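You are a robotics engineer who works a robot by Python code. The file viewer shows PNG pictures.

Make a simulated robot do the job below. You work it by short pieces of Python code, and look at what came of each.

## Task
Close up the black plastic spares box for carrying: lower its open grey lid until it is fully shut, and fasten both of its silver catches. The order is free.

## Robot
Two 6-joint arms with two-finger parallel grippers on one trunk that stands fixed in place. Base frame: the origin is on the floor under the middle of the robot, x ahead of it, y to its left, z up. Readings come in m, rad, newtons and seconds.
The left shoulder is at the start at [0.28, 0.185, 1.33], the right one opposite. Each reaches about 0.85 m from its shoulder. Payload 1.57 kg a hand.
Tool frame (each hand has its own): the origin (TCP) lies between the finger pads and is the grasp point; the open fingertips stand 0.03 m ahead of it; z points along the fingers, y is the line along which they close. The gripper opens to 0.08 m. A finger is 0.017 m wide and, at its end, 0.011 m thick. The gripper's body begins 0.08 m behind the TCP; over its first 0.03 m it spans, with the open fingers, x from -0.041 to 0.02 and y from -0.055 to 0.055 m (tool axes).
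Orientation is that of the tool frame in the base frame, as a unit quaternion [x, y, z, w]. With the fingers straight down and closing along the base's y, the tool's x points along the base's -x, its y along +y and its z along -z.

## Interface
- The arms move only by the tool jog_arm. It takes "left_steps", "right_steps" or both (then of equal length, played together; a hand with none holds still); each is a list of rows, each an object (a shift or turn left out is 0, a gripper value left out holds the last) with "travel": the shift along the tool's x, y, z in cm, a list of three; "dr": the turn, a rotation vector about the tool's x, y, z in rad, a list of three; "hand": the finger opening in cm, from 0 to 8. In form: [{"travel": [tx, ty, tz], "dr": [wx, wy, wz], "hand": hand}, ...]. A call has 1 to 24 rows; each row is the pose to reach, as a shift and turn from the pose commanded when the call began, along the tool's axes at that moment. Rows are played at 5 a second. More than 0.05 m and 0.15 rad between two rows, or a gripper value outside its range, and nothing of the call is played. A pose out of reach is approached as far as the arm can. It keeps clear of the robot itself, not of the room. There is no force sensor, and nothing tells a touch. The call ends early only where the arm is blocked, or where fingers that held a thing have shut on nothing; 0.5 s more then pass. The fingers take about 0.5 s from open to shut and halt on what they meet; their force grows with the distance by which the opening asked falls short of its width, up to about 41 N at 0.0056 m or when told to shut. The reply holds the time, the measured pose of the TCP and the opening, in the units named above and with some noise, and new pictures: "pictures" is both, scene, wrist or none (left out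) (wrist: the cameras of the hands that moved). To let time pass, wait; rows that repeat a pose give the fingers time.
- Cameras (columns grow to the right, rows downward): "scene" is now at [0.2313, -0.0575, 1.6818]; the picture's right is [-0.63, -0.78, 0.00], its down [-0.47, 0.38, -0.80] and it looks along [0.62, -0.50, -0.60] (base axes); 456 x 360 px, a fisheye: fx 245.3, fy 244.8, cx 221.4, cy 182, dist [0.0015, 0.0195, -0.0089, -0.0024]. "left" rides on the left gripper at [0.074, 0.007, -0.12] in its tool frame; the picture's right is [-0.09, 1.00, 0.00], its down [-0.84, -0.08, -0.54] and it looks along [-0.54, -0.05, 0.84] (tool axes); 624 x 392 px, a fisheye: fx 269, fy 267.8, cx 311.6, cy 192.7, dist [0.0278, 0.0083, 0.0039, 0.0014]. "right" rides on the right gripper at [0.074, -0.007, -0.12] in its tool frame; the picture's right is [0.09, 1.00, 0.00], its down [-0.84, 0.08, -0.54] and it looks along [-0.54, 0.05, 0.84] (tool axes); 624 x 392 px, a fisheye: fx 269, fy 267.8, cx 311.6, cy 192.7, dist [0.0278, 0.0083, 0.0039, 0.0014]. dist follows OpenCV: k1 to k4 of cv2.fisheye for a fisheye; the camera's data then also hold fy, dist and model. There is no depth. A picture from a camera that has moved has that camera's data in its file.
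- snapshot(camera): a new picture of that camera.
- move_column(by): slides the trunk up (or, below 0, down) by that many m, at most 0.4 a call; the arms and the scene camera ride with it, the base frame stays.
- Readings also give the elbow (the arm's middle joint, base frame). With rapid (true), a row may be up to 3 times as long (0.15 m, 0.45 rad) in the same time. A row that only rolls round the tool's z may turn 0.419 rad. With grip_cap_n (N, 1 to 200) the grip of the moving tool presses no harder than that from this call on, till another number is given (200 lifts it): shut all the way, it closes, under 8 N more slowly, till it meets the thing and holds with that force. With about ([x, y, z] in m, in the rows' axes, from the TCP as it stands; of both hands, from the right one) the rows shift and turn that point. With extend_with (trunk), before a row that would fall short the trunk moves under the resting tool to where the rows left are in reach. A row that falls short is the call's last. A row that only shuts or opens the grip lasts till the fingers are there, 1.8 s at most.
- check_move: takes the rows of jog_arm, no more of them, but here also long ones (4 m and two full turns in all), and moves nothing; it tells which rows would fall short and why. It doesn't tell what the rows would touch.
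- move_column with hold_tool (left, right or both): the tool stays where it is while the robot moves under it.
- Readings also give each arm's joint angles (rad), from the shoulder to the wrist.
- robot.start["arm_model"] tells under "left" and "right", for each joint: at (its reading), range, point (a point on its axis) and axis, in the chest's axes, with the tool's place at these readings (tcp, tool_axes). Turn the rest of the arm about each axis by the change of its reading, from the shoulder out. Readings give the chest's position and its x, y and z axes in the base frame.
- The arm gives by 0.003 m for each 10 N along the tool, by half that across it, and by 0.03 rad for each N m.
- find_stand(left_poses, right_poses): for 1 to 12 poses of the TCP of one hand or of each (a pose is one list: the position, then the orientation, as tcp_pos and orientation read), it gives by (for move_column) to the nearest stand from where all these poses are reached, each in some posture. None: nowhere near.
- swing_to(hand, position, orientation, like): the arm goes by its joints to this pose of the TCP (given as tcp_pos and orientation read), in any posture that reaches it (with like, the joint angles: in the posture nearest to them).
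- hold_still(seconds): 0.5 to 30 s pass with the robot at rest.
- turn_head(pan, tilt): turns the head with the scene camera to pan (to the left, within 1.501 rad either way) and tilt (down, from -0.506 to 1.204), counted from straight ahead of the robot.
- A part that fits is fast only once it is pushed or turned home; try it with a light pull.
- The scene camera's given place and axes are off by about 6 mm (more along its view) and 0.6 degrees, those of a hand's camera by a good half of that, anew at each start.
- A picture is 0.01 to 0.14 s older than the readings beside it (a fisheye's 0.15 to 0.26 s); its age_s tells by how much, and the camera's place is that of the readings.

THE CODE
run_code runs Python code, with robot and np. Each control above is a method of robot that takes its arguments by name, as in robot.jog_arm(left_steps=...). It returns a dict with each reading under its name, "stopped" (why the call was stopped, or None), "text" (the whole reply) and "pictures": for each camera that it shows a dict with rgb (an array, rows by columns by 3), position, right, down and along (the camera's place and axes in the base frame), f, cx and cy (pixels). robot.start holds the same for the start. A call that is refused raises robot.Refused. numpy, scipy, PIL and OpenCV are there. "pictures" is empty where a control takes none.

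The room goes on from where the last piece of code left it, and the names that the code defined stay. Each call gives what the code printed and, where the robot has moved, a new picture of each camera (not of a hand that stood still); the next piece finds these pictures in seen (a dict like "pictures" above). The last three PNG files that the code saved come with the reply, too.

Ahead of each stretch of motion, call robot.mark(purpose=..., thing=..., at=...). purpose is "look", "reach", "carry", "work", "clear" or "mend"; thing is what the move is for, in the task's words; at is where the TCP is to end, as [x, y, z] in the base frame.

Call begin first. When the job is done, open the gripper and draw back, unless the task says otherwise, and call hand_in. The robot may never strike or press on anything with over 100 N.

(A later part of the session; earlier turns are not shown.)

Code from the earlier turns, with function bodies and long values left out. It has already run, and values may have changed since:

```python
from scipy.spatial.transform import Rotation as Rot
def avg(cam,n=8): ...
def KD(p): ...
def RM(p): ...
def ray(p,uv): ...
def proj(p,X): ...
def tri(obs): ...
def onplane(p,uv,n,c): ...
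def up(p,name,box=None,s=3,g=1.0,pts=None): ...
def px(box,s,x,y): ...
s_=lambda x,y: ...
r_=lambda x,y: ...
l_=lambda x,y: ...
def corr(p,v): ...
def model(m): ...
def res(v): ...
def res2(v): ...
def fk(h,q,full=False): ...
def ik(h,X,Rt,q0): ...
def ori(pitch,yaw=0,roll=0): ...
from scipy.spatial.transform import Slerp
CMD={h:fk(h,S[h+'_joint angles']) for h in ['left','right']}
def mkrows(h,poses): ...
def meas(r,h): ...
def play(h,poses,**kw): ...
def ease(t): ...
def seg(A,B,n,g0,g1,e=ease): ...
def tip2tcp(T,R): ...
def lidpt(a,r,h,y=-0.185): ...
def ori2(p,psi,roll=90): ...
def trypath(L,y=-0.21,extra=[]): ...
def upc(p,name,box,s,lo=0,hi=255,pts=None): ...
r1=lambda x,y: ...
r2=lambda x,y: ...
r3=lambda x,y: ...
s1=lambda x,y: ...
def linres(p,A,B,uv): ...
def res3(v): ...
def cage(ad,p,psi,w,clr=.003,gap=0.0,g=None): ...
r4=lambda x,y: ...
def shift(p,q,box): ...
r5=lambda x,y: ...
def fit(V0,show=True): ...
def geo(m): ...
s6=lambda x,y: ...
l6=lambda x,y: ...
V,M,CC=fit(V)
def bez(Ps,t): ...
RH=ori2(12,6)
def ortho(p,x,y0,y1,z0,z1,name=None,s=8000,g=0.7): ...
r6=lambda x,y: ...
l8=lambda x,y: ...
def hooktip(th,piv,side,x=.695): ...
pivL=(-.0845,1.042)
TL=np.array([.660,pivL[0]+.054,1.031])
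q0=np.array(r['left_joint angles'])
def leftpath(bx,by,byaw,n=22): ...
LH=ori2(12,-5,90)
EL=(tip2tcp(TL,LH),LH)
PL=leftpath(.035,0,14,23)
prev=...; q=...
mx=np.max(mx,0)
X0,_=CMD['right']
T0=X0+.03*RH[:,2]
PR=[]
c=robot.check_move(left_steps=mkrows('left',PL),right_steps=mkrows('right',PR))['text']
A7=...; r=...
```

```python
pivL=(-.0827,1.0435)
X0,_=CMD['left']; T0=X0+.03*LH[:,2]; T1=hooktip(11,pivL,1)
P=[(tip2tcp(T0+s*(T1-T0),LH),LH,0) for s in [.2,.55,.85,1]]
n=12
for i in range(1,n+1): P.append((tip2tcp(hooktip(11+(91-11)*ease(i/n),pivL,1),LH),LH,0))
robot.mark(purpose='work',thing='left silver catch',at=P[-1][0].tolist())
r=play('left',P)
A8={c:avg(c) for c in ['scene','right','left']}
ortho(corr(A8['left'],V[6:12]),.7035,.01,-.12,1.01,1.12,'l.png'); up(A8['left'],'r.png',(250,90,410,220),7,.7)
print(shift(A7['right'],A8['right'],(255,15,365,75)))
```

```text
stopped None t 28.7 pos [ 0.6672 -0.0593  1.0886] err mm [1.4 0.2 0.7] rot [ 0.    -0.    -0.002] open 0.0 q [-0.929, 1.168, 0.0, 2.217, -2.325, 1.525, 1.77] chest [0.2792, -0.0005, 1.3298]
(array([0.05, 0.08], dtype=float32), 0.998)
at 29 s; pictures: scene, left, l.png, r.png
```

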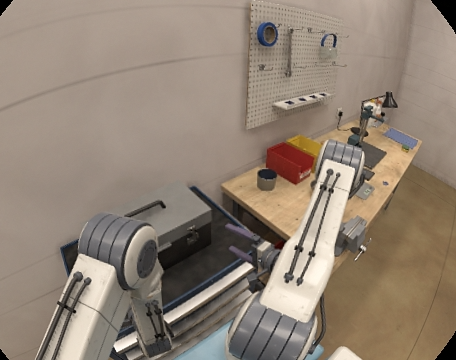

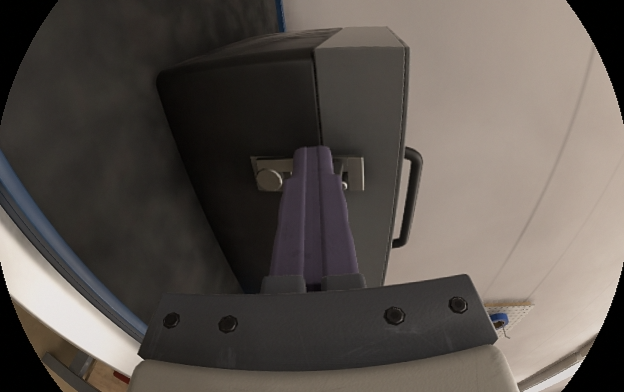

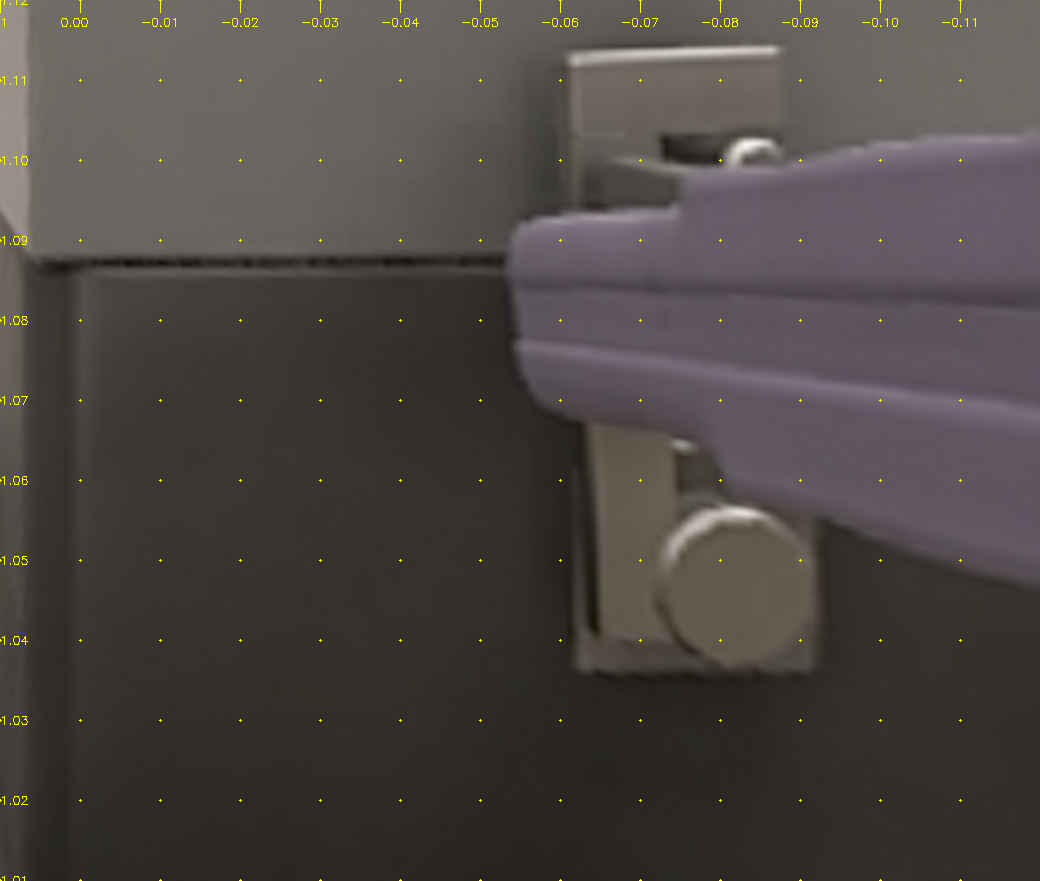

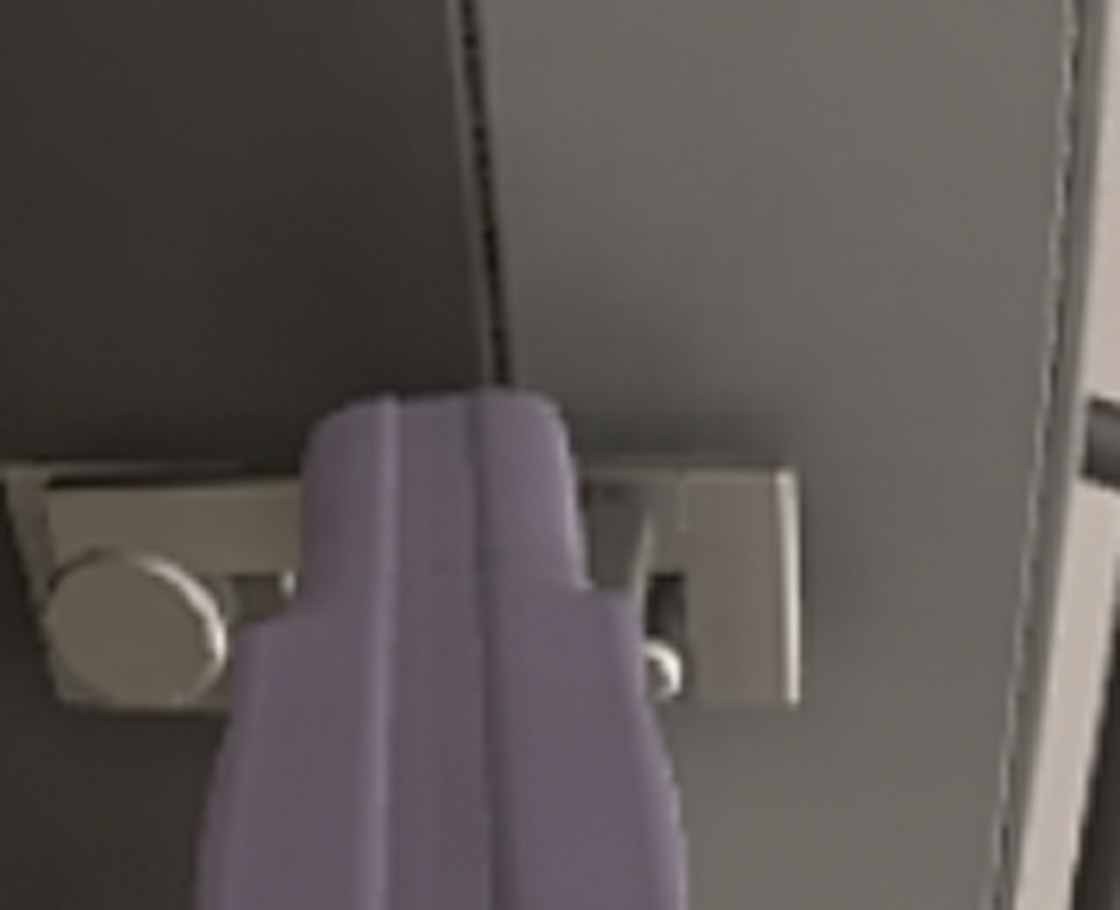

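```python
X0,_=CMD['left']
P=[(X0+np.array([0,-d,0]),LH,0) for d in (.0017,.003)]
robot.mark(purpose='work',thing='left silver catch',at=P[-1][0].tolist())
r=play('left',P)
A9={c:avg(c) for c in ['right','left']}
ortho(corr(A9['left'],V[6:12]),.7035,.01,-.12,1.01,1.12,'l.png')
print(shift(A7['right'],A9['right'],(255,15,365,75)))
```

```text
stopped None t 29.6 pos [ 0.6674 -0.0618  1.088 ] err mm [1.6 0.7 0.1] rot [0.001 0.005 0.001] open 0.0 q [-0.935, 1.168, 0.0, 2.21, -2.316, 1.518, 1.766] chest [0.2792, -0.0004, 1.3299]
(array([-0.09,  0.12], dtype=float32), 0.995)
at 30 s; pictures: scene, l.png
```

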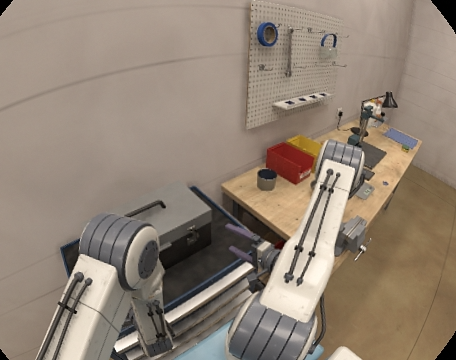

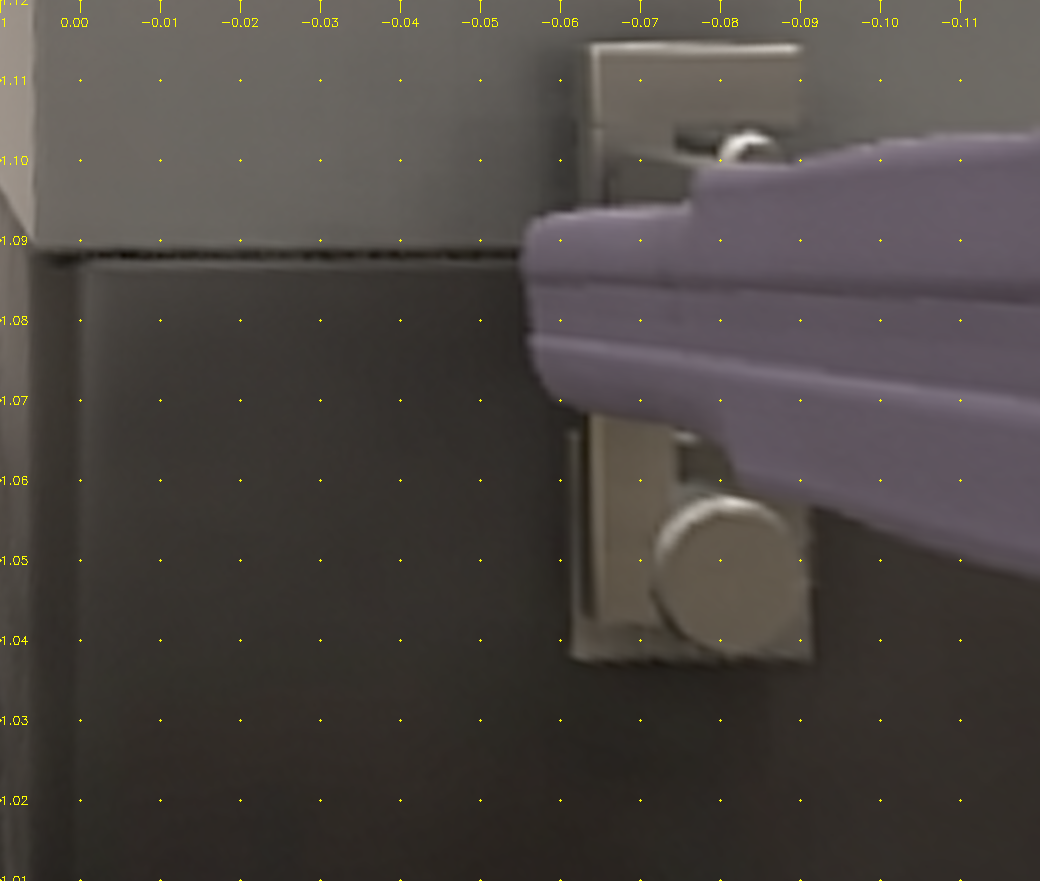

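```python
X0,_=CMD['left']; T0=X0+.03*LH[:,2]; P=[]
LE=ori2(20,5,90); sl=Slerp([0,1],Rot.from_matrix([LH,LE]))
for i in range(1,10):
    s=ease(i/9); T=bez([T0,T0+[-.03,.014,0],[.615,-.055,1.09]],s); R=sl(s*s).as_matrix(); P.append((tip2tcp(T,R),R,8*np.clip((s-.35)/.65,0,1)))
print(ik('left',P[-1][0],P[-1][1],r['left_joint angles']))
c=robot.check_move(left_steps=mkrows('left',P))['text']; print(c)
if 'every row' in c:
    robot.mark(purpose='clear',thing='left silver catch',at=P[-1][0].tolist())
    r=play('left',P)
    A10={c:avg(c) for c in ['scene','right','left']}
    ortho(corr(A10['left'],V[6:12]),.7035,.01,-.12,1.01,1.12,'l.png'); ortho(corr(A10['right'],V[12:18]),.7035,-.27,-.40,1.01,1.12,'r.png'); up(A10['scene'],'s.png',(40,150,280,340),5,.8)
```

```text
(array([-1.21534739,  1.02684469,  0.        ,  2.30459316, -1.89379296,
        1.27806015,  1.73075378]), np.float64(8.078802554858553e-10))
left hand would fall short: row 6, 7, 8, 9 (row 6: the arm would meet the robot's body; short by 0.007 m and 0.017 rad; the last pose is in reach with the trunk moved by -0.1 m; with extend_with the robot looks for a place from which the rows are in reach)
at 30 s; pictures: scene
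```

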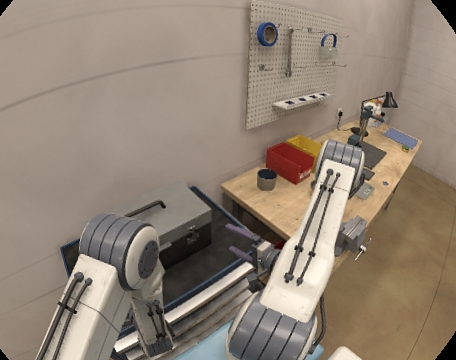

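```python
P=[]
LE=ori2(35,20,90); sl=Slerp([0,1],Rot.from_matrix([LH,LE]))
for i in range(1,11):
    s=ease(i/10); T=bez([T0,T0+[-.045,.016,0],[.620,-.04,1.14]],s); R=sl(s**1.3).as_matrix(); P.append((tip2tcp(T,R),R,8*np.clip((s-.35)/.65,0,1)))
print(ik('left',P[-1][0],P[-1][1],r['left_joint angles']))
c=robot.check_move(left_steps=mkrows('left',P))['text']; print(c)
if 'every row' in c:
    robot.mark(purpose='clear',thing='left silver catch',at=P[-1][0].tolist())
    r=play('left',P)
    A10={c:avg(c) for c in ['scene','right','left']}
    ortho(corr(A10['left'],V[6:12]),.7035,.01,-.12,1.01,1.12,'l.png'); ortho(corr(A10['right'],V[12:18]),.7035,-.27,-.40,1.01,1.12,'r.png'); up(A10['scene'],'s.png',(40,150,280,340),5,.8)
```

```text
(array([-1.13639586,  0.7211827 ,  0.        ,  2.19328425, -1.44313378,
        1.01426691,  1.0674821 ]), np.float64(1.4567034601577652e-08))
every row is in reach
stopped None t 32.0 pos [ 0.5987 -0.0502  1.1548] err mm [ 1.8  0.1 -1.4] rot [0.002 0.003 0.004] open 0.0799 q [-1.134, 0.723, 0.0, 2.189, -1.44, 1.014, 1.061] chest [0.2792, -0.0006, 1.3298]
at 32 s; pictures: scene, left, l.png, r.png, s.png
```

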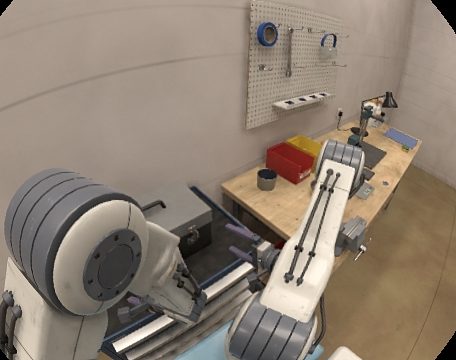

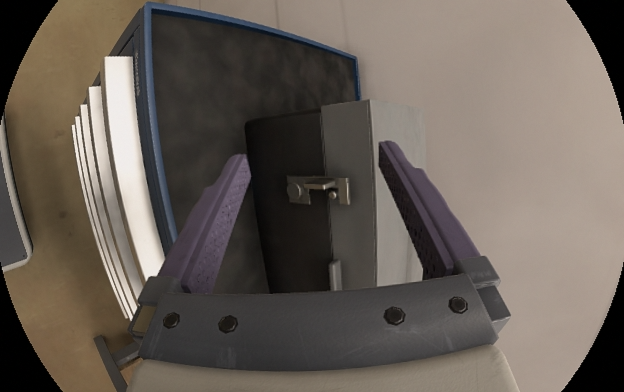

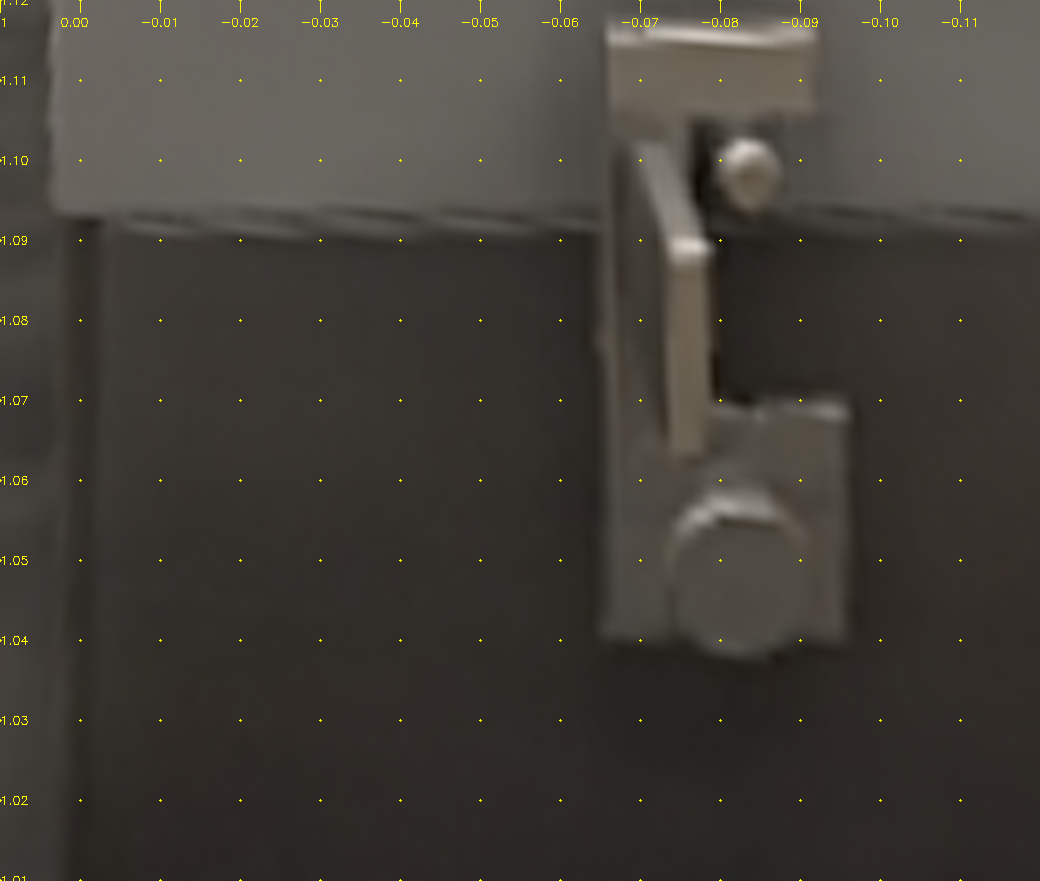

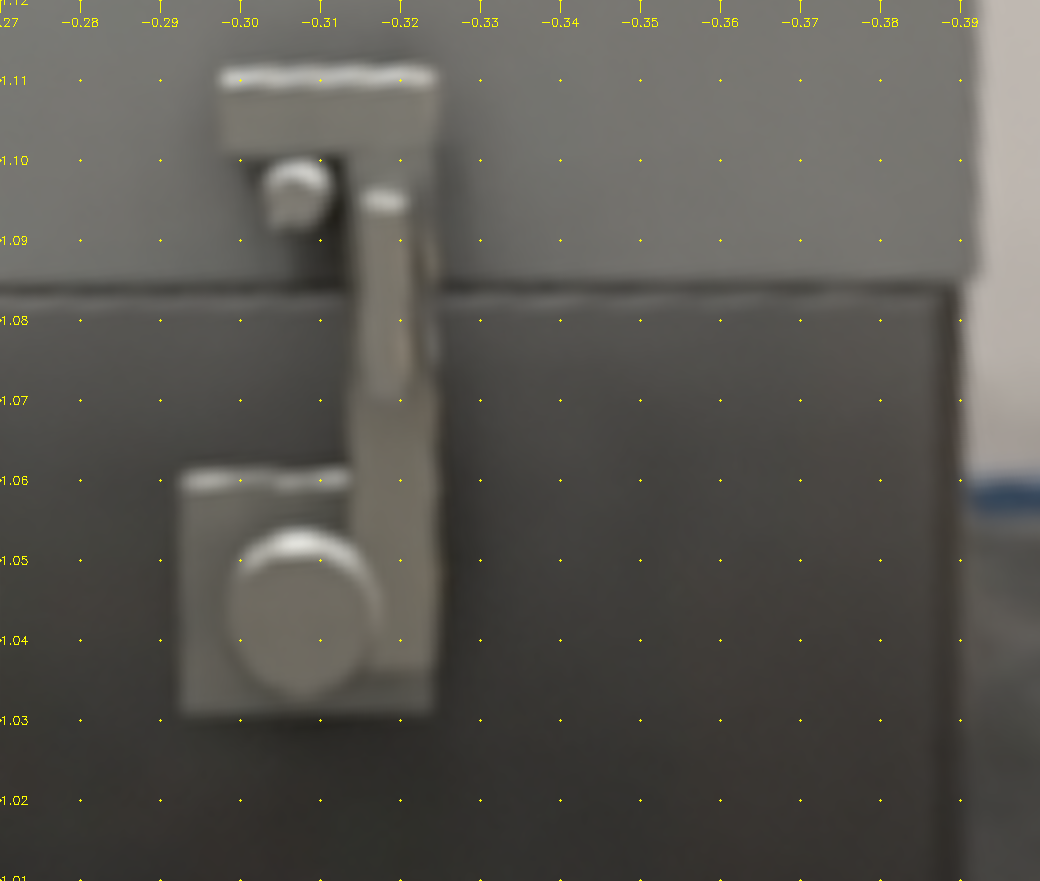

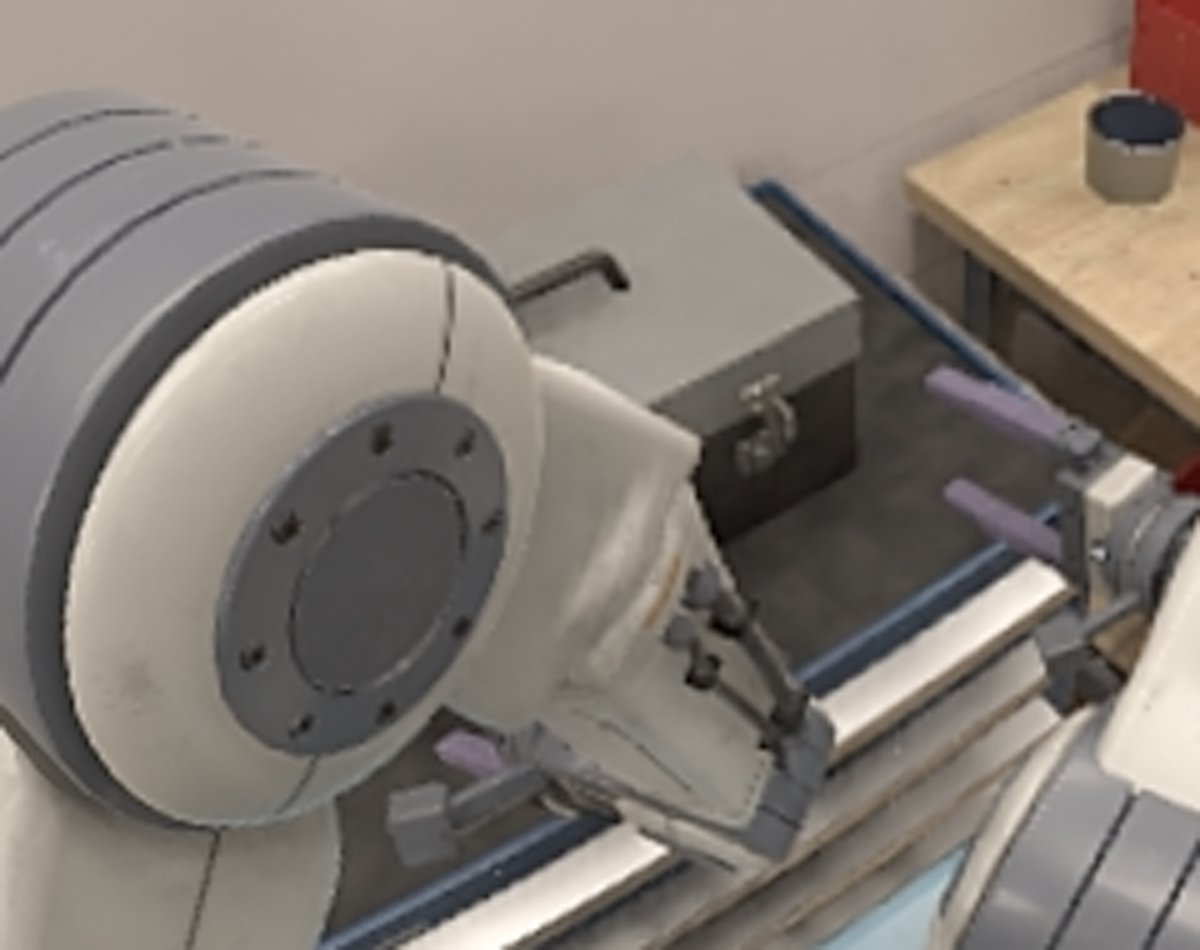

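Request:
hand_in()

```text
Handed in.
```

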